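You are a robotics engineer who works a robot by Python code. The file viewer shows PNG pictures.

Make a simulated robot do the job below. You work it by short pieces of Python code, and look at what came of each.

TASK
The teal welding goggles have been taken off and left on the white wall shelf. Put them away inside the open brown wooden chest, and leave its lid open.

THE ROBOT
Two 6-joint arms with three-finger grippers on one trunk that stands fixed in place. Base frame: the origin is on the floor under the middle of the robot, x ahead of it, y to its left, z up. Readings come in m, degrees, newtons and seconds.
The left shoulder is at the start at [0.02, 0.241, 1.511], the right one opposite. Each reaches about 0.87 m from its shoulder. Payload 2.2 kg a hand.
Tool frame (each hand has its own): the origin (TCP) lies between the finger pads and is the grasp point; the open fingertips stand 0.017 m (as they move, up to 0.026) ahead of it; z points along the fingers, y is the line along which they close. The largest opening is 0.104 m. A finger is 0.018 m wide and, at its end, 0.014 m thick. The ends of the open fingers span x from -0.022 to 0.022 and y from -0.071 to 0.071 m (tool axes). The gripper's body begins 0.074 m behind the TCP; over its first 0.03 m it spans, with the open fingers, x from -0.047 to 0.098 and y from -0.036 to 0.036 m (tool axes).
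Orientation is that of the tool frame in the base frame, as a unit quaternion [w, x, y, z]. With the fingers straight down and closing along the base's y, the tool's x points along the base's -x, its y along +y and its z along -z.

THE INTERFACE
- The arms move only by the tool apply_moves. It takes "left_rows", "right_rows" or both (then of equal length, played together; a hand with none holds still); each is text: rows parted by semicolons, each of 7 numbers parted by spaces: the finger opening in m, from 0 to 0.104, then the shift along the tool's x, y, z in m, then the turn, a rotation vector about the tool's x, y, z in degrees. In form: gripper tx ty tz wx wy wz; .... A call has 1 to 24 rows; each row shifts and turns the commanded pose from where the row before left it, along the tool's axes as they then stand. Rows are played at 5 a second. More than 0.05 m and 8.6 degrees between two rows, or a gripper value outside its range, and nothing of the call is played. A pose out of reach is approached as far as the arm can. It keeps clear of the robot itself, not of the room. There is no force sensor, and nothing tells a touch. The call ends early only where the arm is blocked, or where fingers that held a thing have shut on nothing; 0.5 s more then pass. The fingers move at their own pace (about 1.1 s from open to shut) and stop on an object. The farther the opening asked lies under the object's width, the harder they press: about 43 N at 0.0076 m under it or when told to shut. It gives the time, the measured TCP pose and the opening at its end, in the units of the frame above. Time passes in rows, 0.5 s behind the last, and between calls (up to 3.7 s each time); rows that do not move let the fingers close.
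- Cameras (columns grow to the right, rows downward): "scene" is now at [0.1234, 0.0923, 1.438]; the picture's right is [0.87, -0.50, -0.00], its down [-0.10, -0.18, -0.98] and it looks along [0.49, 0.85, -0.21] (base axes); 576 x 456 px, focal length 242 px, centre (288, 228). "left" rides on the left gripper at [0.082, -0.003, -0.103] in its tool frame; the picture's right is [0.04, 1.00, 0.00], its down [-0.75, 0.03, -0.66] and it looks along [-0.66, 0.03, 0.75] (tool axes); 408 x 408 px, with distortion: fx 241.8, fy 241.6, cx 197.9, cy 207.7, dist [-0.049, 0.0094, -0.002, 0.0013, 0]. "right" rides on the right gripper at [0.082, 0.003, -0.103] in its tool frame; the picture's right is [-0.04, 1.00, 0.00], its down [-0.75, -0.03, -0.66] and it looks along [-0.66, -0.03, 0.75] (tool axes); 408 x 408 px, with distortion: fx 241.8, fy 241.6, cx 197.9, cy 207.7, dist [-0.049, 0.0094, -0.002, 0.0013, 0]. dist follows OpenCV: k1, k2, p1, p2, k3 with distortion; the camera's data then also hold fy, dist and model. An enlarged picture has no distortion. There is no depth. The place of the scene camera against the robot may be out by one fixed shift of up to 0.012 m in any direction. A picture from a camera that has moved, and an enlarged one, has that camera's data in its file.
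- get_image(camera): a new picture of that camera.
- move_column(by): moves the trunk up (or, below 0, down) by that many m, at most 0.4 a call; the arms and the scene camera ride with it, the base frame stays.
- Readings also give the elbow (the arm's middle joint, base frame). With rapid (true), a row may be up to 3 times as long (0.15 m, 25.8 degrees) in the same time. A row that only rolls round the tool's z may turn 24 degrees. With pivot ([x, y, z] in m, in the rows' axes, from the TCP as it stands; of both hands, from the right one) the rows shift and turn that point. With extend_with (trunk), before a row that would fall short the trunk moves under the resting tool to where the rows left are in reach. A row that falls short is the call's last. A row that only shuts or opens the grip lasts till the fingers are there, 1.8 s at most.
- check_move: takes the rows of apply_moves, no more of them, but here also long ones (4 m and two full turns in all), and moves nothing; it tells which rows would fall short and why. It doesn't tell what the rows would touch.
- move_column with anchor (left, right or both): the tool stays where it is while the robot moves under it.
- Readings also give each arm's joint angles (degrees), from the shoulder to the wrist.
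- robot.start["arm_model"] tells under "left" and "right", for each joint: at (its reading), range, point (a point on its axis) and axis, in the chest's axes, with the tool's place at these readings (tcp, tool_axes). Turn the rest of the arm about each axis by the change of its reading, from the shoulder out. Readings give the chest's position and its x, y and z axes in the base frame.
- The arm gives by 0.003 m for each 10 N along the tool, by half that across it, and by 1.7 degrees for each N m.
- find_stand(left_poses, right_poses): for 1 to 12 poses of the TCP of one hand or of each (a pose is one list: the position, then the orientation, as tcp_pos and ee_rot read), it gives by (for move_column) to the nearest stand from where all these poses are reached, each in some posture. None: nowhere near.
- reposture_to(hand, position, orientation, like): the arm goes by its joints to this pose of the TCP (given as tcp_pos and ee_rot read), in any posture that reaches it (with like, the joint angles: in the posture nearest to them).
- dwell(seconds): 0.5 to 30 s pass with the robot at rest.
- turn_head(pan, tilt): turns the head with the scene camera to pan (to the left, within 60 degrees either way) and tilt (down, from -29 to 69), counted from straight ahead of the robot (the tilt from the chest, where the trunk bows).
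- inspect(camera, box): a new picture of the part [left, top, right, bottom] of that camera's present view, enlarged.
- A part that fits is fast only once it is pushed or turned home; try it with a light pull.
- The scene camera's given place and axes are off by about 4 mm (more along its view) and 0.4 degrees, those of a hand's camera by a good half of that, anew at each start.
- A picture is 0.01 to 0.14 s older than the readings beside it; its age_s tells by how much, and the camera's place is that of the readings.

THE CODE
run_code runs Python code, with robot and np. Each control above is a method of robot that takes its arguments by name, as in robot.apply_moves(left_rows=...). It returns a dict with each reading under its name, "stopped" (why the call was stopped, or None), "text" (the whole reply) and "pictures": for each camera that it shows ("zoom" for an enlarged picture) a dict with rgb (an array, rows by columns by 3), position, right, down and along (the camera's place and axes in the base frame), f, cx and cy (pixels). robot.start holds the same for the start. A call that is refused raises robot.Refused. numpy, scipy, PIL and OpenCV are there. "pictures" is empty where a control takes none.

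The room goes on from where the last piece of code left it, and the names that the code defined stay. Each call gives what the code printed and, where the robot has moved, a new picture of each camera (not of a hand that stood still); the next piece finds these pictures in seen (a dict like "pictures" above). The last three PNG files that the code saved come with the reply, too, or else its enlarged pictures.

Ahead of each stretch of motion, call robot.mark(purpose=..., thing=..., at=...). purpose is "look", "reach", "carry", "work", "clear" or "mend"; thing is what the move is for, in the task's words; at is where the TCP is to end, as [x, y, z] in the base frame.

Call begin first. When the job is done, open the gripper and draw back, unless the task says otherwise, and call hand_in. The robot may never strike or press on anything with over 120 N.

Request:
begin()

```text
The code runs in /workdir/runs/start0.
time: 0.0
left_tcp_pos: [0.3802, 0.448, 1.5381]
left_ee_rot: [0.001, 0.0, 1.0, 0.0]
left_opening: 0.1038
left_joint angles: [-2.7, 141.1, 0.0, 97.9, 140.6, -81.1, 5.0]
left_elbow: [0.0614, 0.4599, 1.7775]
right_tcp_pos: [0.5151, -0.2413, 1.1171]
right_ee_rot: [0.0, 0.0, 1.0, 0.001]
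right_opening: 0.104
right_joint angles: [29.2, 0.0, 0.0, 85.3, 0.0, -114.5, 0.0]
right_elbow: [0.2173, -0.243, 1.2241]
trunk travel left (down, up): [-0.703, 0.039]
chest position: [-0.0004, 0.0011, 1.5108]
chest axes: [[1.0, 0.0, -0.0007], [0.0, 1.0, -0.0001], [0.0007, 0.0001, 1.0]]
head pan, tilt: [60.2, 12.1]
at 0 s; pictures: scene, right, left
```

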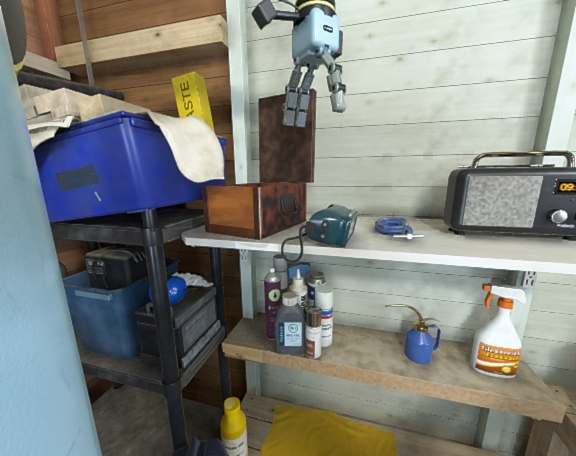

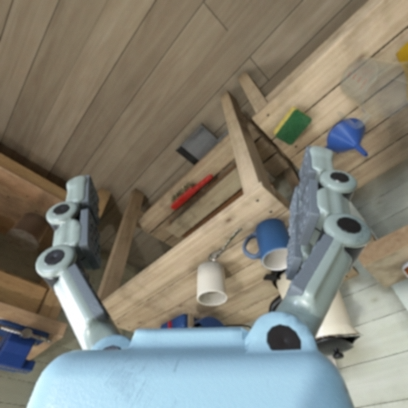

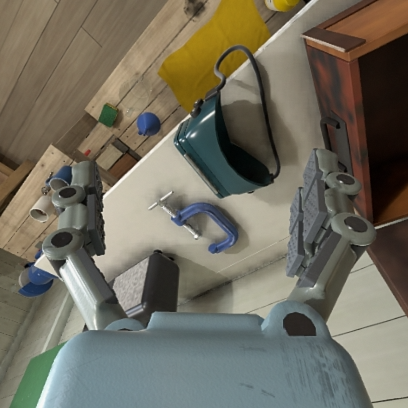

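```python
from PIL import Image
import json
print(robot.start.keys())
for k,v in robot.start['pictures'].items():
    print(k,{a:b for a,b in v.items() if a!='rgb'})
print(robot.start['arm_model'])
r1=robot.inspect(camera='scene',box=[190,80,400,290])
r2=robot.inspect(camera='scene',box=[270,180,370,280])
r3=robot.inspect(camera='left',box=[150,20,330,220])
for r in (r1,r2,r3):
    print(r['text']); print({a:b for a,b in r['pictures']['zoom'].items() if a!='rgb'}, r['pictures']['zoom']['rgb'].shape)
```

```text
dict_keys(['stopped', 'text', 'time', 'left_tcp_pos', 'left_ee_rot', 'left_opening', 'left_joint angles', 'left_elbow', 'right_tcp_pos', 'right_ee_rot', 'right_opening', 'right_joint angles', 'right_elbow', 'trunk travel left (down, up)', 'chest position', 'chest axes', 'head pan, tilt', 'pictures', 'arm_model'])
scene {'position': array([0.1234, 0.0923, 1.438 ]), 'right': array([ 8.674e-01, -4.976e-01, -2.000e-04]), 'down': array([-0.105 , -0.1825, -0.9776]), 'along': array([ 0.4864,  0.848 , -0.2106]), 'f': 242.3, 'cx': 288.0, 'cy': 228.0, 'age_s': 0.016}
right {'position': array([ 0.433 , -0.2387,  1.2191]), 'right': array([3.920e-02, 9.992e-01, 1.000e-04]), 'down': array([ 0.7528, -0.0295,  0.6576]), 'along': array([ 0.6572, -0.0257, -0.7534]), 'f': 241.8, 'cx': 197.9, 'cy': 207.7, 'fy': 241.6, 'dist': array([-0.049 ,  0.0094, -0.002 ,  0.0013,  0.    ]), 'model': 'radial', 'age_s': 0.04}
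left {'position': array([0.2987, 0.4453, 1.6418]), 'right': array([-0.0392,  0.9992,  0.0015]), 'down': array([0.7518, 0.0285, 0.6588]), 'along': array([ 0.6583,  0.027 , -0.7523]), 'f': 241.8, 'cx': 197.9, 'cy': 207.7, 'fy': 241.6, 'dist': array([-0.049 ,  0.0094, -0.002 ,  0.0013,  0.    ]), 'model': 'radial', 'age_s': 0.018}
{'left': {'at': [-2.66, 141.15, 0.0, 97.85, 140.64, -81.14, 4.98], 'range': [[-66.0, 170.0], [-23.0, 147.0], [0.0, 0.0], [2.0, 144.0], [-164.0, 164.0], [-115.0, 115.0], [-172.0, 172.0]], 'point': [[0.0195, 0.17, 0.0003], [0.0195, 0.241, 0.0003], [0.0232, 0.3056, 0.0804], [0.0622, 0.4562, 0.2659], [0.1672, 0.4664, 0.2738], [0.3794, 0.448, 0.241], [0.3795, 0.448, 0.186]], 'axis': [[0.0, -1.0, -0.0001], [0.9989, 0.0, -0.046], [0.0, 0.0, 0.0], [-0.0289, 0.7789, -0.6265], [-0.9847, 0.0857, 0.1519], [-0.0868, -0.9962, -0.0005], [-0.0021, -0.0003, 1.0]], 'slides': [False, False, False, False, False, False, False], 'tcp': [0.3798, 0.448, 0.0289], 'tool_axes': [[-1.0, -0.0001, -0.0021], [-0.0001, 1.0, 0.0003], [0.0021, 0.0003, -1.0]]}, 'right': {'at': [29.19, 0.0, 0.0, 85.3, 0.0, -114.46, 0.0], 'range': [[-66.0, 170.0], [-23.0, 147.0], [0.0, 0.0], [2.0, 144.0], [-164.0, 164.0], [-115.0, 115.0], [-172.0, 172.0]], 'point': [[0.0195, -0.1704, 0.0002], [0.0195, -0.2414, 0.0002], [0.0697, -0.2414, -0.0897], [0.2135, -0.2414, -0.2845], [0.3184, -0.2414, -0.2701], [0.5144, -0.2414, -0.1808], [0.5144, -0.2414, -0.2358]], 'axis': [[0.0, -1.0, -0.0001], [-0.8729, 0.0001, -0.488], [0.0, 0.0, 0.0], [0.0, -1.0, -0.0001], [0.9099, -0.0001, 0.4148], [0.0, -1.0, -0.0001], [0.0008, 0.0001, -1.0]], 'slides': [False, False, False, False, False, False, False], 'tcp': [0.5146, -0.2414, -0.3929], 'tool_axes': [[-1.0, 0.0001, -0.0008], [0.0001, 1.0, 0.0001], [0.0008, 0.0001, -1.0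]]}}
2.17 times; it has an f, cx and cy of its own
{'position': array([0.1234, 0.0923, 1.438 ]), 'right': array([ 8.674e-01, -4.976e-01, -2.000e-04]), 'down': array([-0.105 , -0.1825, -0.9776]), 'along': array([ 0.4864,  0.848 , -0.2106]), 'f': 526.2, 'cx': 272.8, 'cy': 321.4, 'age_s': 0.016} (456, 576, 3)
4.56 times; it has an f, cx and cy of its own
{'position': array([0.1234, 0.0923, 1.438 ]), 'right': array([ 8.674e-01, -4.976e-01, -2.000e-04]), 'down': array([-0.105 , -0.1825, -0.9776]), 'along': array([ 0.4864,  0.848 , -0.2106]), 'f': 1105.1, 'cx': 142.1, 'cy': 218.9, 'age_s': 0.016} (456, 576, 3)
1.97 times; it has an f, cx and cy of its own
{'position': array([0.2987, 0.4453, 1.6418]), 'right': array([-0.0392,  0.9992,  0.0015]), 'down': array([0.7518, 0.0285, 0.6588]), 'along': array([ 0.6583,  0.027 , -0.7523]), 'f': 477.4, 'cx': 118.0, 'cy': 382.9, 'age_s': 0.018} (408, 408, 3)
at 0 s; pictures: 002_zoom.png, 003_zoom.png, 004_zoom.png
```

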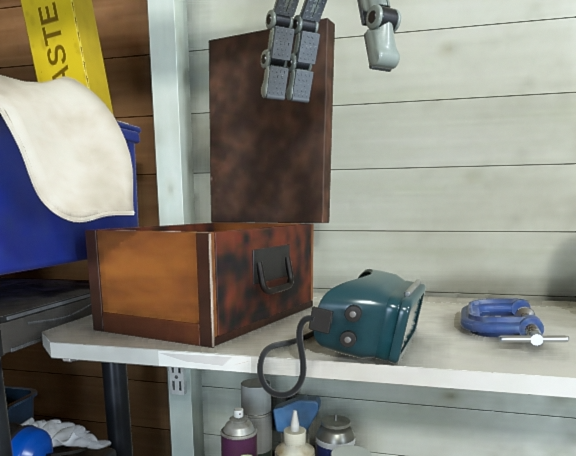

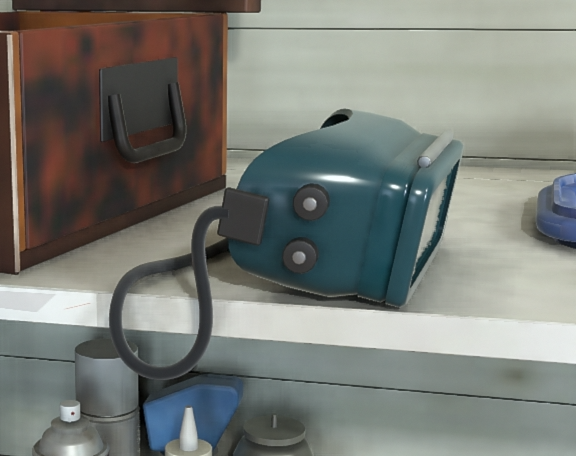

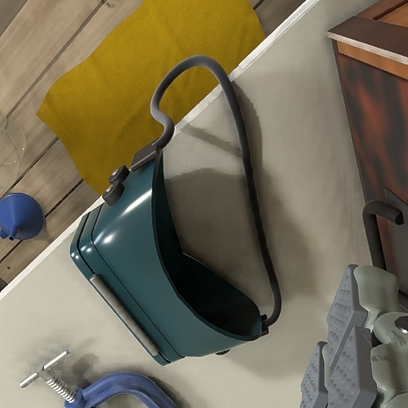

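```python
import cv2
from scipy.spatial.transform import Rotation as Rot
def ray(p,u,v):
    if 'dist' in p and p['dist'] is not None:
        K=np.array([[p['f'],0,p['cx']],[0,p.get('fy',p['f']),p['cy']],[0,0,1]])
        x,y=cv2.undistortPoints(np.array([[[u,v]]],float),K,np.array(p['dist']))[0,0]
    else:
        x,y=(u-p['cx'])/p['f'],(v-p['cy'])/p['f']
    d=x*np.array(p['right'])+y*np.array(p['down'])+np.array(p['along'])
    return np.array(p['position']),d/np.linalg.norm(d)
def proj(p,X):
    X=np.atleast_2d(X)-p['position']
    c=np.stack([X@p['right'],X@p['down'],X@p['along']],1)
    K=np.array([[p['f'],0,p['cx']],[0,p.get('fy',p['f']),p['cy']],[0,0,1]])
    return cv2.projectPoints(c,np.zeros(3),np.zeros(3),K,np.array(p.get('dist',np.zeros(5))))[0][:,0]
def tri(*rs):
    A=np.zeros((3,3));b=np.zeros(3)
    for o,d in rs:
        M=np.eye(3)-np.outer(d,d);A+=M;b+=M@o
    X=np.linalg.solve(A,b)
    return X,[float(np.linalg.norm(np.cross(X-o,d))) for o,d in rs]
def onz(r,z):
    o,d=r;return o+d*(z-o[2])/d[2]
def big(p,name,s=2,grid=50):
    im=cv2.resize(p['rgb'],None,fx=s,fy=s,interpolation=cv2.INTER_CUBIC)
    Image.fromarray(im).save(name)
S0=robot.start['pictures']['scene'];L0=robot.start['pictures']['left']
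Z1,Z2,Z3=[r['pictures']['zoom'] for r in (r1,r2,r3)]
Z4=robot.inspect(camera='left',box=[250,0,408,160])['pictures']['zoom']
Z5=robot.inspect(camera='left',box=[258,130,408,300])['pictures']['zoom']
Z6=robot.inspect(camera='scene',box=[195,160,325,260])['pictures']['zoom']
big(Z4,'a.png');big(Z5,'b.png');big(Z6,'c.png')
```

```text
at 0 s; pictures: a.png, b.png, c.png
```

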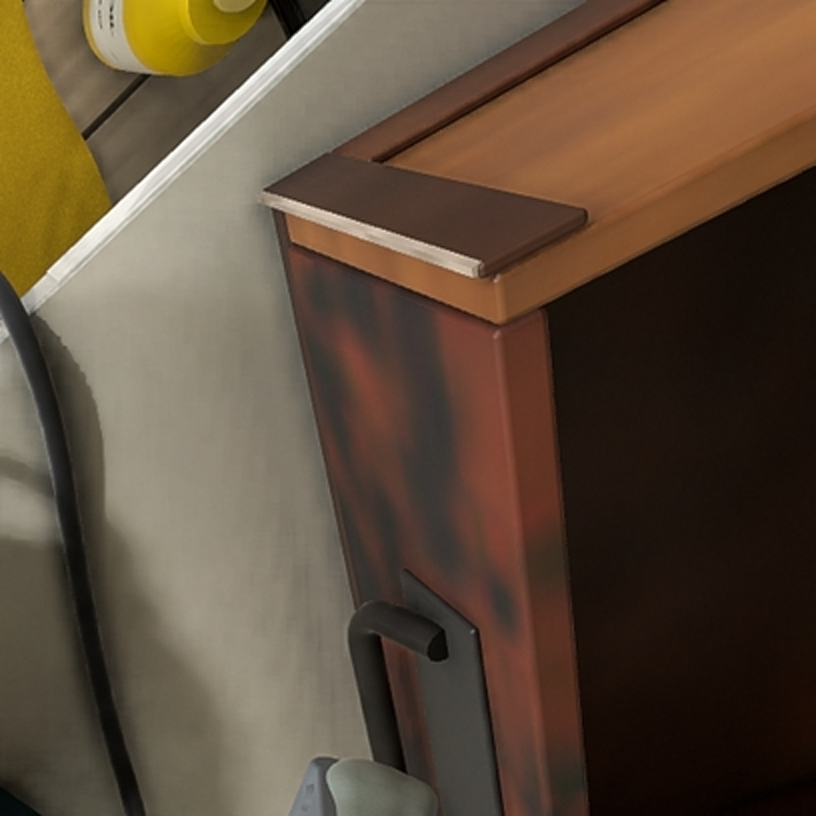

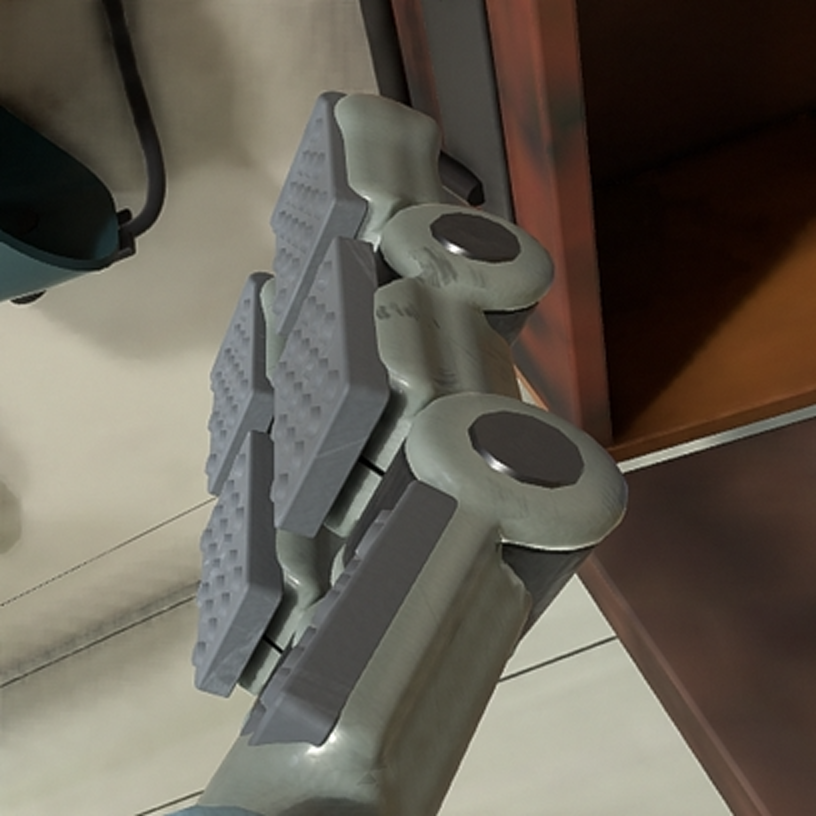

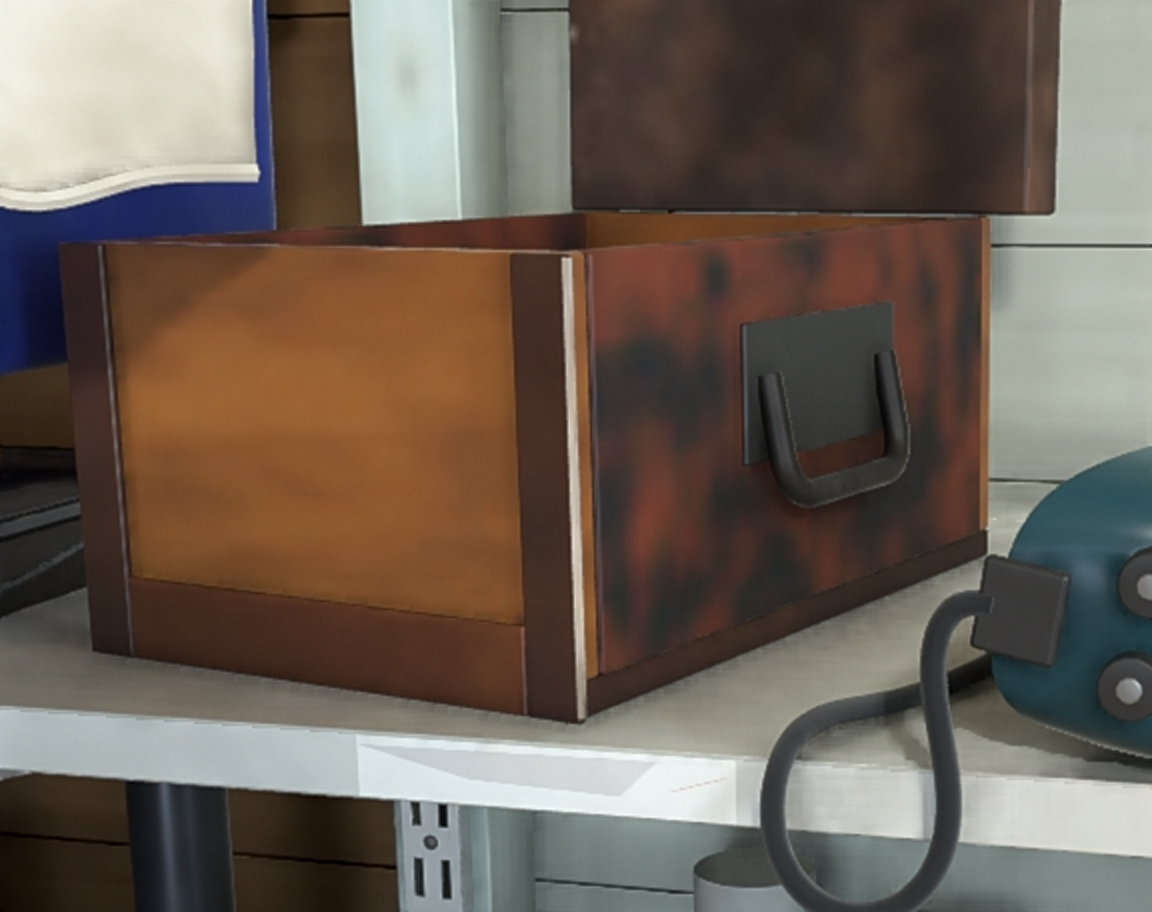

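```python
np.set_printoptions(precision=4,suppress=True)
def R2(p,u,v,s=2): return ray(p,(u+.5)/s-.5,(v+.5)/s-.5)
print('front right bottom',tri(R2(Z6,582,721),R2(Z4,262,200)))
print('front right top strip',tri(R2(Z6,567,256),R2(Z4,480,270)))
print('handle arm1 top',tri(R2(Z6,770,374),R2(Z4,438,648)))
print('plate top-front',tri(R2(Z6,744,323),R2(Z4,474,630)))
print('handle arm2 top',tri(R2(Z6,885,352),R2(Z5,476,190)))
Z7=robot.inspect(camera='left',box=[165,75,295,205])['pictures']['zoom']
Z8=robot.inspect(camera='scene',box=[290,195,366,255])['pictures']['zoom']
big(Z7,'a.png');big(Z8,'b.png');big(L0,'c.png')
```

```text
front right bottom (array([0.3255, 0.5675, 1.3011]), [0.0011590973687386173, 0.001159097368738653])
front right top strip (array([0.3244, 0.5657, 1.4146]), [0.0007212501592261593, 0.0007212501592262834])
handle arm1 top (array([0.4009, 0.6077, 1.3793]), [0.00087632801800826, 0.0008763280180084217])
plate top-front (array([0.3913, 0.6048, 1.3937]), [0.0010684831599335122, 0.0010684831599335985])
handle arm2 top (array([0.4568, 0.6406, 1.38  ]), [0.0015820192871677768, 0.0015820192871676135])
at 0 s; pictures: a.png, b.png, c.png
```

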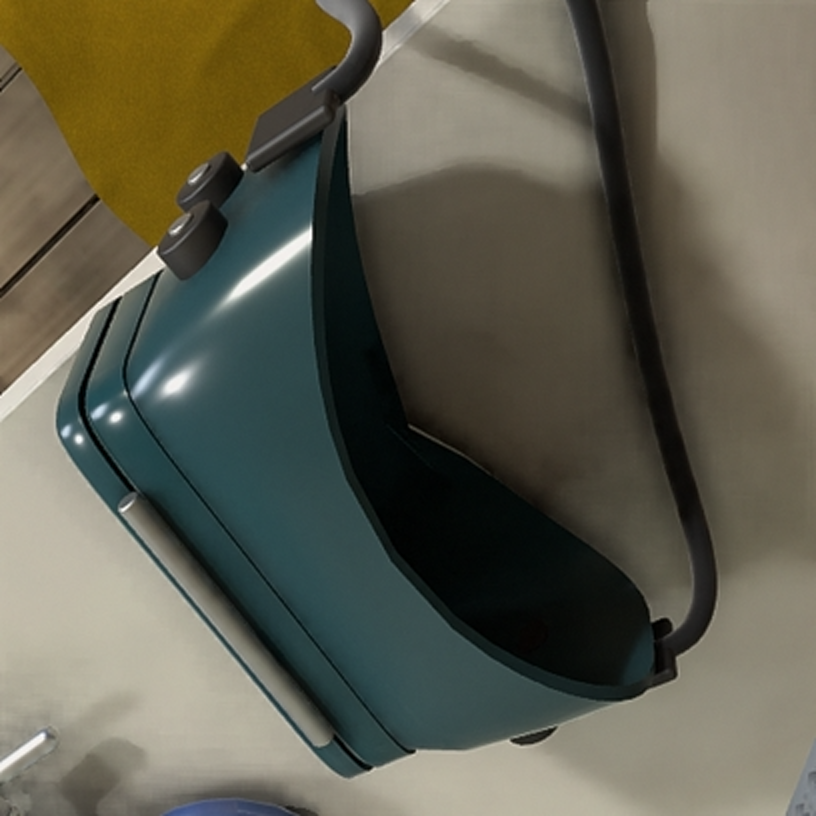

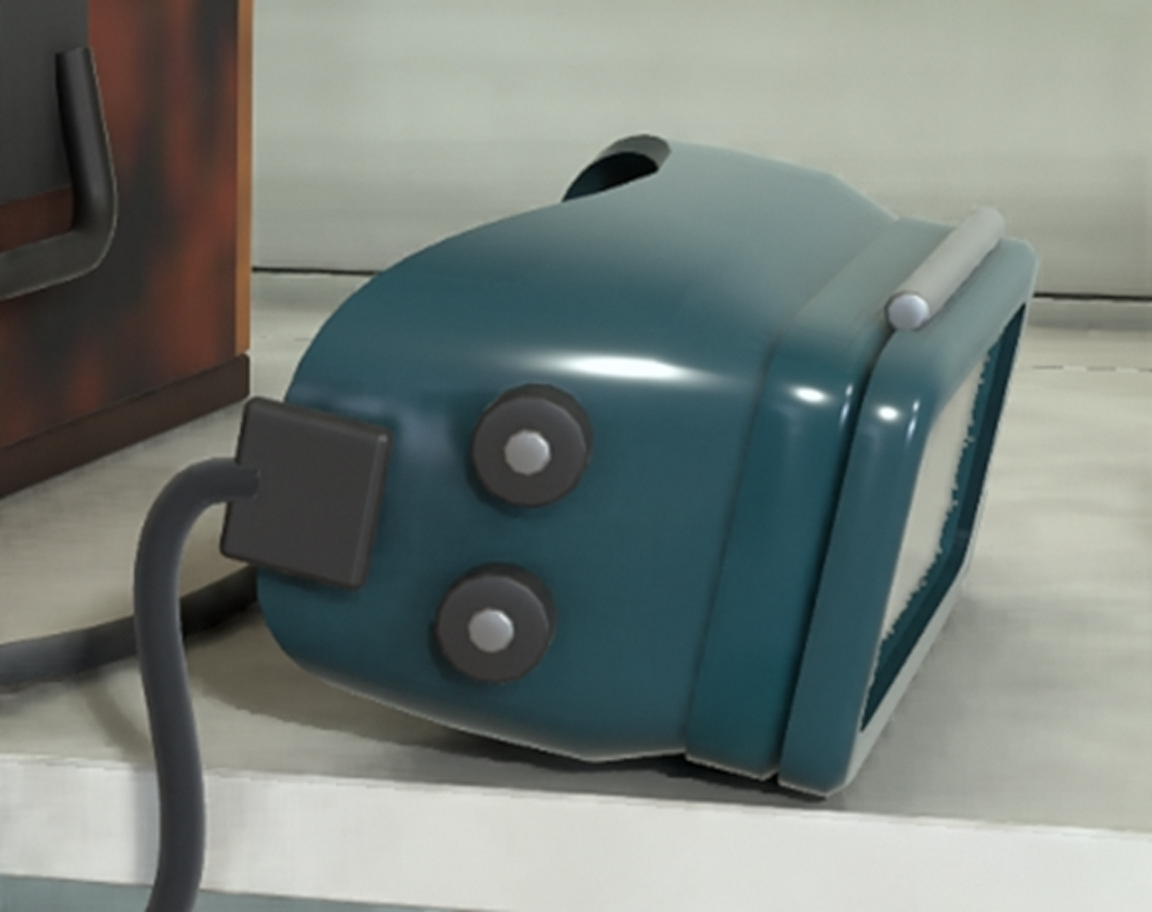

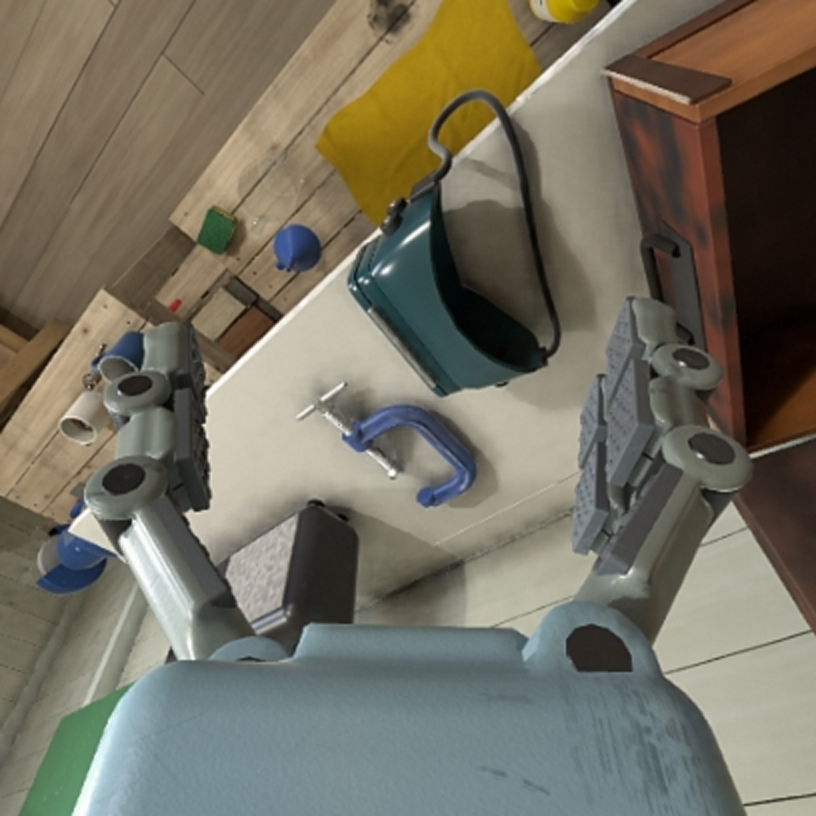

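```python
print('hinge near',tri(R2(Z8,907,311),R2(Z7,127,503)))
print('hinge far',tri(R2(Z8,987,222),R2(Z7,324,740)))
print('vent up',tri(R2(Z8,527,452),R2(Z7,178,225)))
print('vent low',tri(R2(Z8,490,630),R2(Z7,198,172)))
print('strap root',tri(R2(Z8,250,480),R2(Z7,325,92)))
print('buckle top front',tri(R2(Z8,387,432),R2(Z7,250,168)))
for n,uv in dict(fl=(62,243),fr=(582,253),br=(988,217),bl=(578,212)).items():
    print(n,onz(R2(Z6,*uv),1.4146))
for n,uv in dict(fl=(93,650),fr=(582,721),br=(987,553)).items():
    print('bottom',n,onz(R2(Z6,*uv),1.301))
print('L inner fr',onz(R2(Z4,548,308),1.4146),'inner front edge',onz(R2(Z4,815,168),1.4146),'inner right',onz(R2(Z4,590,812),1.4146), 'outer fr',onz(R2(Z4,498,280),1.4146))
print('inner br',onz(R2(Z5,612,447),1.4146),onz(R2(Z5,815,388),1.4146))
print('shelf edge',onz(R2(Z4,50,272),1.301),onz(R2(Z4,335,0),1.301),onz(R2(L0,210,392),1.301))
print('shelf edge s',onz(R2(Z8,0,755),1.301),onz(R2(Z8,1150,832),1.301))
print('gog bottom',onz(R2(Z8,828,797),1.301),onz(R2(Z8,600,762),1.301))
print('strap on shelf',[onz(R2(Z7,*uv),1.305) for uv in [(585,10),(620,200),(660,410)]])
print('far buckle',onz(R2(Z7,665,650),1.345))
```

```text
hinge near (array([0.4542, 0.4338, 1.3627]), [0.002023251327781662, 0.002023251327781703])
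hinge far (array([0.514 , 0.4803, 1.3643]), [0.002308742963443494, 0.002308742963443449])
vent up (array([0.4016, 0.4431, 1.3484]), [0.0017634790851031705, 0.0017634790851032028])
vent low (array([0.3991, 0.4467, 1.3254]), [0.0020713641094900043, 0.0020713641094898282])
strap root (array([0.3785, 0.4698, 1.3426]), [0.0019544923661065612, 0.00195449236610673])
buckle top front (array([0.3901, 0.4564, 1.3499]), [0.0017326184452276059, 0.00173261844522742])
fl [0.2365 0.6998 1.4146]
fr [0.3332 0.5754 1.4146]
br [0.5858 0.7747 1.4146]
bl [0.4806 0.9179 1.4146]
bottom fl [0.2381 0.7075 1.301 ]
bottom fr [0.3266 0.5671 1.301 ]
bottom br [0.5415 0.7067 1.301 ]
L inner fr [0.3285 0.5798 1.4146] inner front edge [0.3085 0.6124 1.4146] inner right [0.4217 0.6357 1.4146] outer fr [0.325  0.5696 1.4146]
inner br [0.518  0.6931 1.4146] [0.4934 0.7368 1.4146]
shelf edge [0.3408 0.5205 1.301 ] [0.2889 0.5724 1.301 ] [0.5747 0.2879 1.301 ]
shelf edge s [0.3631 0.5021 1.301 ] [0.4702 0.4006 1.301 ]
gog bottom [0.4458 0.432  1.301 ] [0.4307 0.4593 1.301 ]
strap on shelf [array([0.3692, 0.5252, 1.305 ]), array([0.4059, 0.5406, 1.305 ]), array([0.4542, 0.5611, 1.305 ])]
far buckle [0.4963 0.5632 1.345 ]
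at 0 s; pictures: none, as the robot has not moved
```

```python
h1=np.array([0.4542,0.4338,1.3635]);h2=np.array([0.514,0.4803,1.3635])
h1=onz(R2(Z7,127,503),1.3635);h2=onz(R2(Z7,324,740),1.3635)
hm=(h1+h2)/2;a=(h2-h1)/np.linalg.norm(h2-h1);n=np.cross([0,0,1],a)
print(hm,a,n,np.degrees(np.arctan2(a[1],a[0])))
def loc(X): return np.array([(X-hm)@a,(X-hm)@n,X[2]])
def onpl(r,p,nn):
    o,d=r;return o+d*((p-o)@nn)/(d@nn)
for uv in [(330,390),(352,470),(375,520),(398,558),(430,595),(470,630),(405,425)]:
    X=onpl(R2(Z7,*uv),hm,a);print(uv,loc(X),proj(Z8,X)*2, loc(onz(R2(Z7,*uv),1.374)))
for uv in [(405,425),(500,480),(620,570),(370,300)]:
    print(uv,loc(onz(R2(Z7,*uv),1.31)))
for uv in [(62,440),(345,775)]:
    print(uv,loc(onz(R2(Z7,*uv),1.356)))
for uv in [(935,410),(1038,265),(835,795)]:
    print(uv,[loc(onpl(R2(Z8,*uv),hm+s*a,a)) for s in (-0.055,0.055)])
print('shelf left end',onz(ray(Z1,43,333),1.301))
ca=np.array([0.858,0.513,0]);cn=np.array([-0.513,0.858,0]);cfr=np.array([0.3285,0.5798,1.4146])
for uv in [(326,18),(334,20),(322,222),(329,222)]:
    X=onpl(ray(Z1,*uv),cfr-0.008*cn,cn);print('lid',X,(X-cfr)@ca)
```

```text
[0.4821 0.4584 1.3635] [0.7919 0.6107 0.    ] [-0.6107  0.7919  0.    ] 37.63852136749883
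(330, 390) [-0.      0.0319  1.2821] [[659.95   816.1881]] [-0.0391  0.0497  1.374 ]
(352, 470) [0.     0.0345 1.3278] [[654.6112 505.0606]] [-0.0226  0.0444  1.374 ]
(375, 520) [-0.      0.038   1.3544] [[637.2282 317.7483]] [-0.0104  0.0423  1.374 ]
(398, 558) [-0.      0.0415  1.3737] [[617.113  179.8117]] [-0.0001  0.0416  1.374 ]
(430, 595) [-0.      0.0466  1.3926] [[585.9286  43.4218]] [0.0114 0.0425 1.374 ]
(470, 630) [-0.      0.0528  1.4103] [[546.6787 -85.73  ]] [0.024  0.0452 1.374 ]
(405, 425) [-0.      0.0492  1.3224] [[551.0209 533.0067]] [-0.0247  0.0577  1.374 ]
(405, 425) [0.006  0.0472 1.31  ]
(500, 480) [0.032  0.0588 1.31  ]
(620, 570) [0.0725 0.0719 1.31  ]
(370, 300) [-0.0248  0.0561  1.31  ]
(62, 440) [-0.0544 -0.0049  1.356 ]
(345, 775) [ 0.0555 -0.0044  1.356 ]
(935, 410) [array([-0.055 , -0.0108,  1.3544]), array([0.055 , 0.0038, 1.3341])]
(1038, 265) [array([-0.055 , -0.0219,  1.3729]), array([ 0.055 , -0.01  ,  1.3571])]
(835, 795) [array([-0.055 , -0.0011,  1.3044]), array([0.055 , 0.0158, 1.2719])]
shelf left end [0.1856 0.7188 1.301 ]
lid [0.5545 0.7056 1.6778] 0.25840352632366853
lid [0.5769 0.719  1.6827] 0.28457032490620254
lid [0.5542 0.7054 1.419 ] 0.2580657814749807
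lid [0.5752 0.718  1.4184] 0.28259845867701455
at 0 s; pictures: none, as the robot has not moved
```

```python
from scipy.spatial.transform import Slerp
def q2R(q): return Rot.from_quat([q[1],q[2],q[3],q[0]])
def R2q(R):
    q=R.as_quat();return [float(q[3]),float(q[0]),float(q[1]),float(q[2])]
DOWN=q2R([0,0,1,0])
def ori(yaw,roll=0,lean=0):
    # roll>0: fingers point toward +n ; lean>0: fingers point toward +a
    return Rot.from_euler('z',yaw,degrees=True)*Rot.from_euler('y',-lean,degrees=True)*Rot.from_euler('x',roll,degrees=True)*DOWN
def rows_from(p0,R0,poses):
    out=[]
    for p,R,g in poses:
        t=R0.inv().apply(p-p0);w=np.degrees((R0.inv()*R).as_rotvec())
        out.append('%.4f %.5f %.5f %.5f %.3f %.3f %.3f'%(g,*t,*w));p0,R0=p,R
    return '; '.join(out)
from scipy.interpolate import PchipInterpolator
def path(way,N,ease=True):
    P=np.array([w[0] for w in way]);Rs=Rot.concatenate([w[1] for w in way]);G=[w[2] for w in way]
    d=[max(np.linalg.norm(P[i+1]-P[i]),(Rs[i].inv()*Rs[i+1]).magnitude()*0.25,1e-4) for i in range(len(P)-1)]
    s=np.r_[0,np.cumsum(d)];s/=s[-1]
    t=np.arange(1,N+1)/N
    if ease: t=0.5*t+0.5*(3*t**2-2*t**3)
    t=np.clip(t,0,1)
    f=PchipInterpolator(s,P);sl=Slerp(s,Rs)
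    return [(f(x),sl(x),float(np.interp(x,s,G))) for x in t]
cur=[np.array(robot.start['left_tcp_pos']),q2R(robot.start['left_ee_rot']),0.104]
Rg=ori(37.6,10)
print(Rg.as_matrix())
pg=hm+0.015*n;pg[2]=1.368
pre=pg-0.065*Rg.apply([0,0,1])
cc=cfr+0.11*ca+0.075*cn
print(pg,pre,cc)
for z,lean in [(1.60,0),(1.60,10),(1.60,20),(1.62,15)]:
    w=[(pre,Rg,.085),(pg,Rg,.085),(np.array([pg[0]-0.01,pg[1],z]),ori(35,10,lean),.05),(np.array([*(cc-0.03*cn)[:2],z]),ori(31,10,lean),.05),(np.array([*cc[:2],1.48]),ori(31,10,0),.05),(np.array([*cc[:2],1.376]),ori(31,10),.05)]
    print(z,lean,robot.check_move(left_rows=rows_from(cur[0],cur[1],w))['text'])
    print(robot.find_stand(left_poses=[list(map(float,p))+R2q(R) for p,R,g in w])['text'])
```

```text
[[-0.7923 -0.6009 -0.106 ]
 [-0.6101  0.7803  0.1376]
 [ 0.      0.1736 -0.9848]]
[0.4729 0.4702 1.368 ] [0.4798 0.4613 1.432 ] [0.3844 0.7006 1.4146]
1.6 0 left hand would fall short: row 1, 2, 3, 4 (row 1: joint 2 at its end (1 is at the shoulder); short by 0.069 m and 19.0 degrees; another posture of the arm reaches the last pose; with extend_with the robot looks for a place from which the rows are in reach)
by: None
1.6 10 left hand would fall short: row 1, 2, 3, 4 (row 1: joint 2 at its end (1 is at the shoulder); short by 0.069 m and 19.0 degrees; another posture of the arm reaches the last pose; with extend_with the robot looks for a place from which the rows are in reach)
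by: None
1.6 20 left hand would fall short: row 1, 2, 3, 4 (row 1: joint 2 at its end (1 is at the shoulder); short by 0.069 m and 19.0 degrees; another posture of the arm reaches the last pose; with extend_with the robot looks for a place from which the rows are in reach)
by: None
1.62 15 left hand would fall short: row 1, 2, 3, 4 (row 1: joint 2 at its end (1 is at the shoulder); short by 0.069 m and 19.0 degrees; another posture of the arm reaches the last pose; with extend_with the robot looks for a place from which the rows are in reach)
by: None
at 0 s; pictures: scene
```

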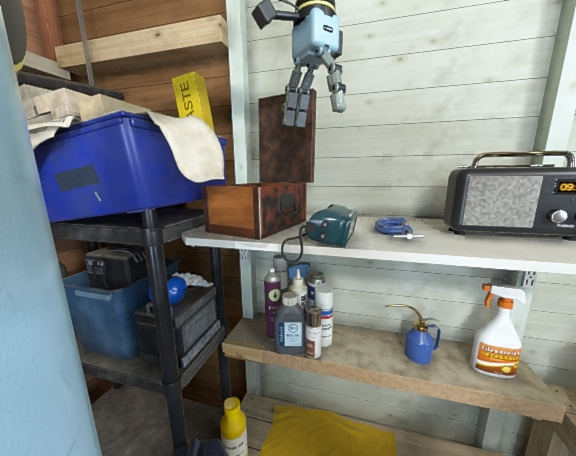

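```python
from scipy.optimize import least_squares
M=robot.start['arm_model']['left']
q0=np.array(M['at']);rng=np.array(M['range']);PT=np.array(M['point']);AX=np.array(M['axis'])
idx=[0,1,3,4,5,6]
chest=np.array(robot.start['chest position'])
def rodr(ax,th):
    K=np.array([[0,-ax[2],ax[1]],[ax[2],0,-ax[0]],[-ax[1],ax[0],0]]);return np.eye(3)+np.sin(th)*K+(1-np.cos(th))*K@K
def fk(q6,dz=0):
    R=np.eye(3);t=np.zeros(3);pts=[]
    for k,i in enumerate(idx):
        pts.append(R@PT[i]+t)
        Ri=rodr(AX[i]/np.linalg.norm(AX[i]),np.radians(q6[k]-q0[i]))
        t=t+R@(PT[i]-Ri@PT[i]);R=R@Ri
    off=chest+[0,0,dz]
    return R@np.array(M['tcp'])+t+off,R@np.array(M['tool_axes']).T,np.array(pts)+off
def ik(p,R,qi,dz=0,bounds=True):
    Rm=R.as_matrix()
    def f(q):
        pp,RR,_=fk(q,dz);return np.r_[pp-p,0.2*Rot.from_matrix(RR@Rm.T).as_rotvec()]
    lo,hi=rng[idx,0],rng[idx,1]
    r=least_squares(f,np.clip(qi,lo+.01,hi-.01) if bounds else qi,bounds=(lo,hi) if bounds else (-np.inf,np.inf),xtol=1e-10,ftol=1e-10,gtol=1e-12,max_nfev=60)
    return r.x,np.linalg.norm(r.fun)
qs=q0[idx]
np.set_printoptions(precision=3,suppress=True,linewidth=150)
for name,p,yaw in [('pre',pre,37.6),('grasp',pg,37.6),('up',pg+[-.02,0,.2],35),('over',np.r_[(cc-.03*cn)[:2],1.58],31),('mid',np.r_[cc[:2],1.48],31),('place',np.r_[cc[:2],1.376],31)]:
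    for roll,lean in [(10,0),(0,0),(-10,0),(10,15),(0,15),(0,-15)]:
        q,e=ik(p,ori(yaw,roll,lean),qs,bounds=False)
        print(name,roll,lean,q.round(0),round(e,4),fk(q)[2][2])
```

```text
pre 10 0 [-32. 153.  83. 146. -70.  37.] 0.0 [0.206 0.4   1.753]
pre 0 0 [-28. 147.  85. 148. -66.  35.] 0.0 [0.181 0.43  1.75 ]
pre -10 0 [-24. 140.  87. 150. -62.  32.] 0.0 [0.156 0.461 1.739]
pre 10 15 [-25. 152.  97. 129. -56.  54.] 0.0 [0.174 0.403 1.774]
pre 0 15 [-20. 145.  99. 129. -52.  51.] 0.0 [0.145 0.44  1.763]
pre 0 -15 [-39. 149.  69. 161. -83.  25.] 0.0 [0.225 0.421 1.721]
grasp 10 0 [-36. 149.  87. 141. -62.  41.] 0.0 [0.218 0.417 1.731]
grasp 0 0 [-32. 143.  89. 143. -58.  37.] 0.0 [0.191 0.449 1.726]
grasp -10 0 [-29. 136.  91. 145. -55.  33.] 0.0 [0.163 0.482 1.712]
grasp 10 15 [-30. 148. 101. 121. -50.  61.] 0.0 [0.19  0.424 1.749]
grasp 0 15 [-25. 140. 103. 119. -46.  58.] 0.0 [0.157 0.464 1.735]
grasp 0 -15 [-42. 146.  74. 159. -75.  24.] 0.0 [0.232 0.436 1.699]
up 10 0 [-21. 154.  74. 147. -88.  29.] 0.0 [0.16  0.39  1.788]
up 0 0 [-18. 150.  76. 151. -85.  28.] 0.0 [0.139 0.415 1.783]
up -10 0 [-15. 144.  77. 155. -82.  26.] 0.0 [0.119 0.442 1.774]
up 10 15 [-12. 154.  89. 136. -73.  40.] 0.0 [0.114 0.393 1.806]
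up 0 15 [ -8. 148.  90. 139. -69.  38.] 0.0 [0.091 0.424 1.795]
up 0 -15 [ -30.  151.   59.  160. -102.   21.] 0.0 [0.194 0.41  1.756]
over 10 0 [-26. 137.  46. 131. -98.   1.] 0.0 [0.155 0.478 1.722]
over 0 0 [ -27.  134.   40.  140. -101.   -3.] 0.0 [0.156 0.487 1.711]
over -10 0 [ -30.  132.   32.  149. -104.   -7.] 0.0 [0.161 0.496 1.696]
over 10 15 [ -8. 130.  68. 117. -84.  16.] 0.0 [0.079 0.504 1.727]
over 0 15 [ -6. 127.  64. 124. -85.  10.] 0.0 [0.072 0.515 1.715]
over 0 -15 [ -50.  138.   11.  148. -121.  -15.] 0.0176 [0.233 0.472 1.652]
mid 10 0 [-22. 126.  60. 121. -88.   8.] 0.0 [0.122 0.52  1.686]
mid 0 0 [-22. 123.  55. 129. -89.   2.] 0.0 [0.117 0.528 1.676]
mid -10 0 [-23. 121.  49. 138. -92.  -3.] 0.0 [0.117 0.535 1.664]
mid 10 15 [ -1. 114.  78.  99. -83.  22.] 0.0 [0.052 0.556 1.65 ]
mid 0 15 [  3. 110.  74. 104. -84.  16.] 0.0 [0.043 0.565 1.629]
mid 0 -15 [ -54.  132.   18.  150. -111.  -15.] 0.0 [0.222 0.498 1.621]
place 10 0 [-26. 119.  69. 115. -78.  14.] 0.0 [0.117 0.543 1.646]
place 0 0 [-24. 115.  64. 123. -79.   7.] 0.0 [0.107 0.552 1.634]
place -10 0 [-24. 113.  59. 132. -80.   1.] 0.0 [0.102 0.558 1.621]
place 10 15 [ 15.  87.  85.  70. -95.  25.] 0.0 [0.054 0.585 1.499]
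place 0 15 [ 12.  90.  79.  83. -89.  19.] 0.0071 [0.049 0.585 1.518]
place 0 -15 [-51. 127.  39. 147. -93.  -8.] 0.0 [0.197 0.517 1.618]
at 0 s; pictures: none, as the robot has not moved
```

```python
Rg=ori(37.6,5,4)
pg=hm+0.016*n;pg[2]=1.366
pre=pg+[0,0,0.062];Rp=ori(37.6,0,4)
poses=path([tuple(cur),(pre,Rp,0.086)],9)
def qcheck(poses,q=None):
    q=qs if q is None else q
    for p,R,g in poses:
        q,e=ik(p,R,q,bounds=False);print(p,q.round(1),round(e,4))
qcheck(poses+[(pg,Rg,0)])
c=robot.check_move(left_rows=rows_from(cur[0],cur[1],poses+[(pg,Rg,.086)]));print(c['text'])
def go(poses,**k):
    global cur,last
    r=robot.apply_moves(left_rows=rows_from(cur[0],cur[1],poses),**k)
    cur=list(poses[-1]);last=r
    print(r['text']);print('stopped',r['stopped'],'err',np.array(r['left_tcp_pos'])-cur[0],np.degrees((cur[1].inv()*q2R(r['left_ee_rot'])).as_rotvec()))
    return r
if 'fall short' not in c['text']:
    robot.mark(purpose='reach',thing='teal welding goggles',at=[float(x) for x in pg])
    go(poses)
```

```text
[0.387 0.45  1.53 ] [ -4.2 141.2  97.8 140.4 -79.4   7.7] 0.0
[0.396 0.452 1.519] [ -6.2 141.1  97.4 140.  -77.4  11.3] 0.0
[0.407 0.455 1.505] [ -8.7 141.1  96.7 139.7 -75.   15.6] 0.0
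[0.42  0.458 1.491] [-11.5 141.4  95.9 139.5 -72.4  20.3] 0.0
[0.433 0.461 1.475] [-14.6 141.8  94.8 139.5 -69.7  25. ] 0.0
[0.445 0.464 1.461] [-17.6 142.3  93.5 139.8 -67.2  29.4] 0.0
[0.456 0.467 1.447] [-20.5 142.9  92.2 140.2 -65.   33.4] 0.0
[0.466 0.469 1.436] [-23.  143.4  91.  140.7 -63.3  36.6] 0.0
[0.472 0.471 1.428] [-24.7 143.9  90.1 141.1 -62.1  38.9] 0.0
[0.472 0.471 1.366] [-32.2 145.3  92.3 136.8 -56.2  43.6] 0.0
every row is in reach
time: 2.5
left_tcp_pos: [0.473, 0.4702, 1.4286]
left_ee_rot: [0.033, -0.323, 0.946, 0.01]
left_opening: 0.0866
left_joint angles: [-24.4, 143.6, 0.0, 90.1, 140.9, -62.3, 38.9]
left_elbow: [0.1621, 0.4459, 1.749]
right_tcp_pos: [0.5149, -0.2413, 1.1173]
right_ee_rot: [0.0, 0.0, 1.0, 0.001]
right_opening: 0.104
right_joint angles: [29.2, 0.0, 0.0, 85.3, 0.0, -114.5, 0.0]
right_elbow: [0.2173, -0.243, 1.2241]
left joints allow a turn about the tool's z of: [210.0, -130.0]
trunk travel left (down, up): [-0.703, 0.039]
chest position: [-0.0006, 0.0011, 1.5108]
chest axes: [[1.0, 0.0, -0.0006], [0.0, 1.0, -0.0001], [0.0006, 0.0001, 1.0]]
head pan, tilt: [60.2, 12.1]
stopped None err [ 0.001 -0.001  0.001] [ 0.13   0.051 -0.108]
at 2 s; pictures: scene, left
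```

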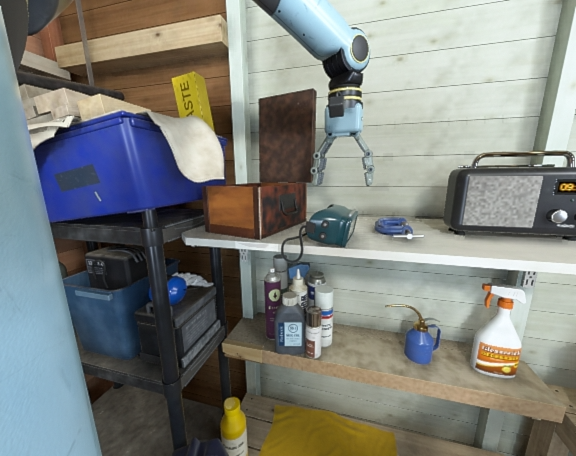

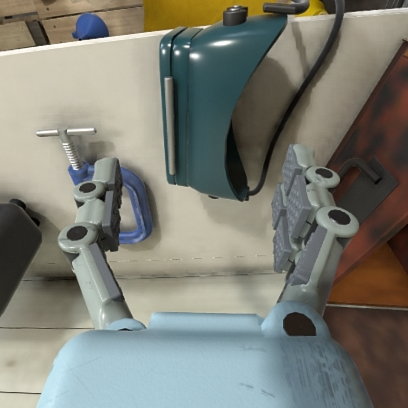

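```python
L1=seen['left']
Z9=robot.inspect(camera='left',box=[110,0,320,210])['pictures']['zoom']
Z10=robot.inspect(camera='scene',box=[270,140,400,260])['pictures']['zoom']
big(Z9,'a.png');big(Z10,'b.png')
```

```text
at 2 s; pictures: a.png, b.png
```

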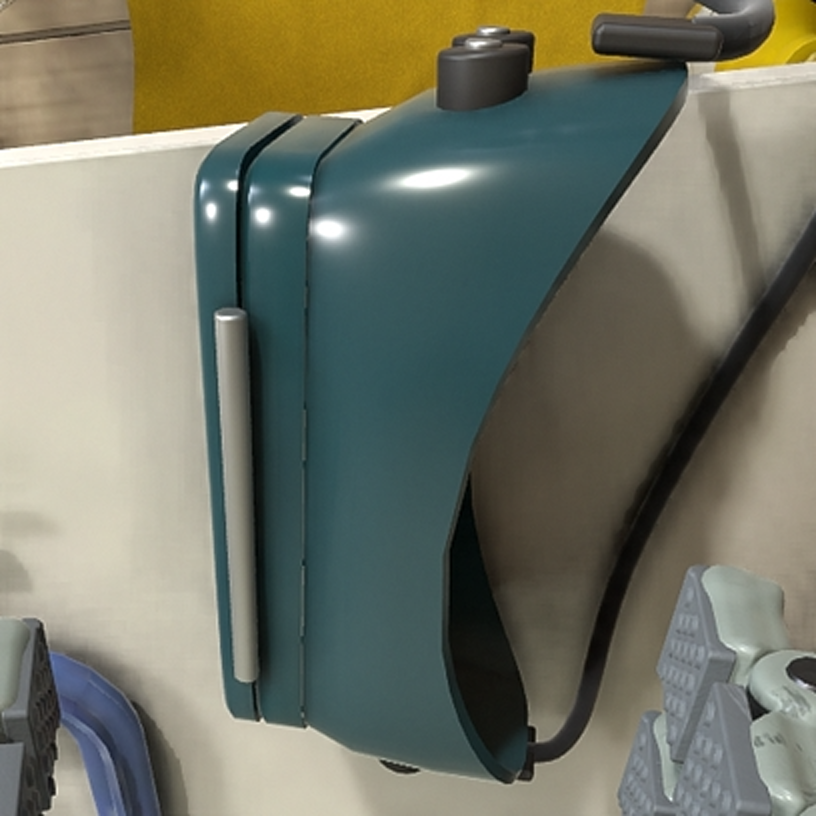

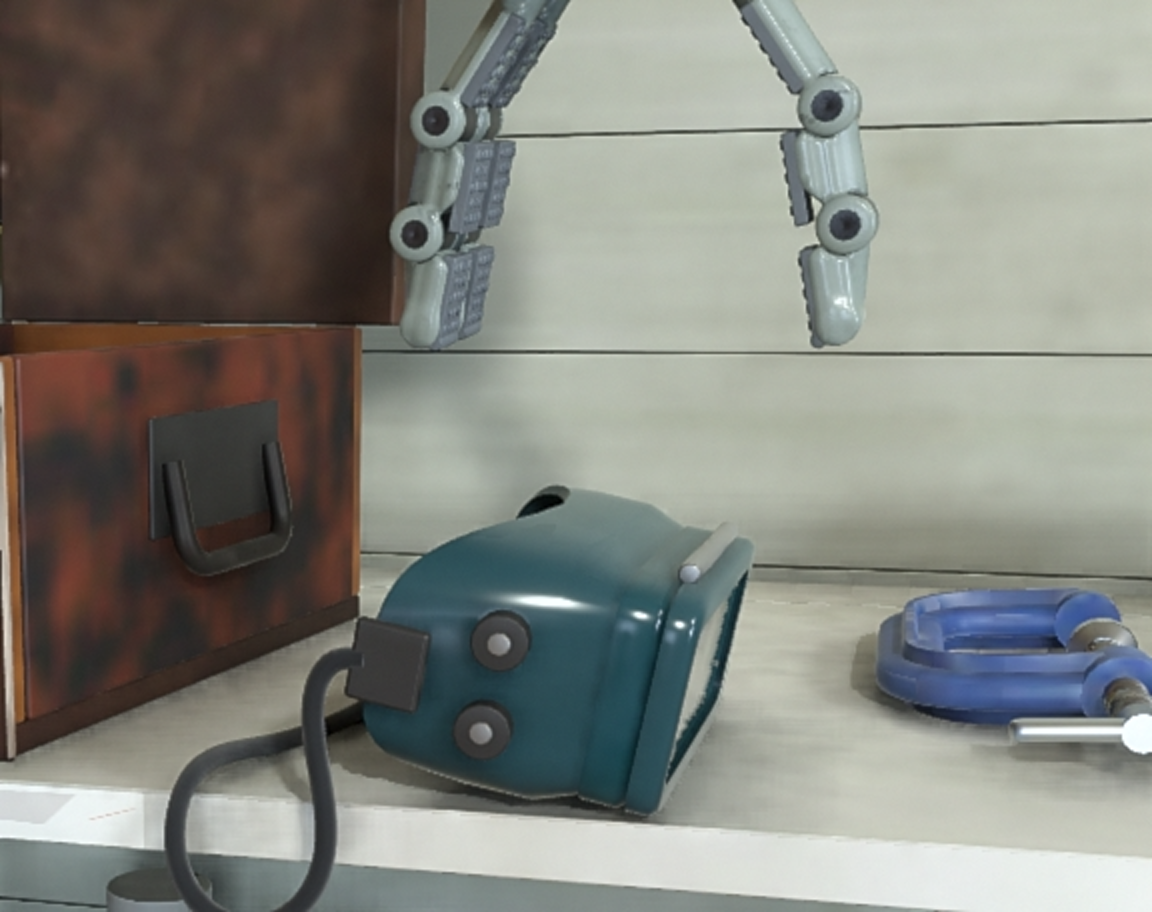

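```python
np.set_printoptions(precision=4,suppress=True,linewidth=150)
for nm,u9,u7 in [('hn',(230,315),(127,503)),('hf',(246,678),(324,738)),('rim',(448,553),(398,558)),('vent',(482,45),(178,225))]:
    X,e=tri(R2(Z9,*u9),R2(Z7,*u7));print(nm,X,loc(X),e)
print('lens front',loc(onz(R2(Z9,197,250),1.356)),loc(onz(R2(Z9,226,690),1.356)))
tcp=np.array(last['left_tcp_pos']);Rm=q2R(last['left_ee_rot'])
for uv in [(812,345),(800,250),(797,222),(783,133),(878,225),(860,103)]:
    X=onpl(R2(Z10,*uv),tcp,Rm.apply([1,0,0]));print(uv,Rm.inv().apply(X-tcp))
for uv in [(445,348),(452,252),(390,232)]:
    X=onpl(R2(Z10,*uv),tcp+Rm.apply([.02,0,0]),Rm.apply([1,0,0]));print(uv,Rm.inv().apply(X-tcp))
```

```text
hn [0.4604 0.4335 1.3468] [-0.0324 -0.0064  1.3468] [0.0011023349174204356, 0.001102334917420535]
hf [0.527  0.4842 1.3435] [ 0.0514 -0.007   1.3435] [3.9775170884751795e-05, 3.977517088476279e-05]
rim [0.4661 0.4936 1.3559] [0.0088 0.0376 1.3559] [0.0011745674814572769, 0.001174567481457443]
vent [0.4043 0.443  1.3347] [-0.071   0.0354  1.3347] [0.0011349911662131534, 0.0011349911662130376]
lens front [-0.0459 -0.0108  1.356 ] [ 0.0455 -0.0105  1.356 ]
(812, 345) [ 0.     -0.0418  0.009 ]
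(800, 250) [-0.     -0.0375 -0.0152]
(797, 222) [ 0.     -0.0364 -0.0222]
(783, 133) [-0.     -0.0317 -0.0443]
(878, 225) [-0.     -0.0561 -0.0212]
(860, 103) [ 0.     -0.0499 -0.0509]
(445, 348) [0.02   0.0511 0.0089]
(452, 252) [ 0.02    0.0493 -0.0164]
(390, 232) [ 0.02    0.0664 -0.0218]
at 2 s; pictures: none, as the robot has not moved
```

```python
Z11=robot.inspect(camera='left',box=[40,140,160,260])['pictures']['zoom']
Z12=robot.inspect(camera='left',box=[268,120,408,260])['pictures']['zoom']
big(Z11,'a.png');big(Z12,'b.png')
im=cv2.resize(Z1['rgb'][0:120,240:420],None,fx=6,fy=6,interpolation=cv2.INTER_CUBIC);Image.fromarray(im).save('c.png')
```

```text
at 2 s; pictures: a.png, b.png, c.png
```

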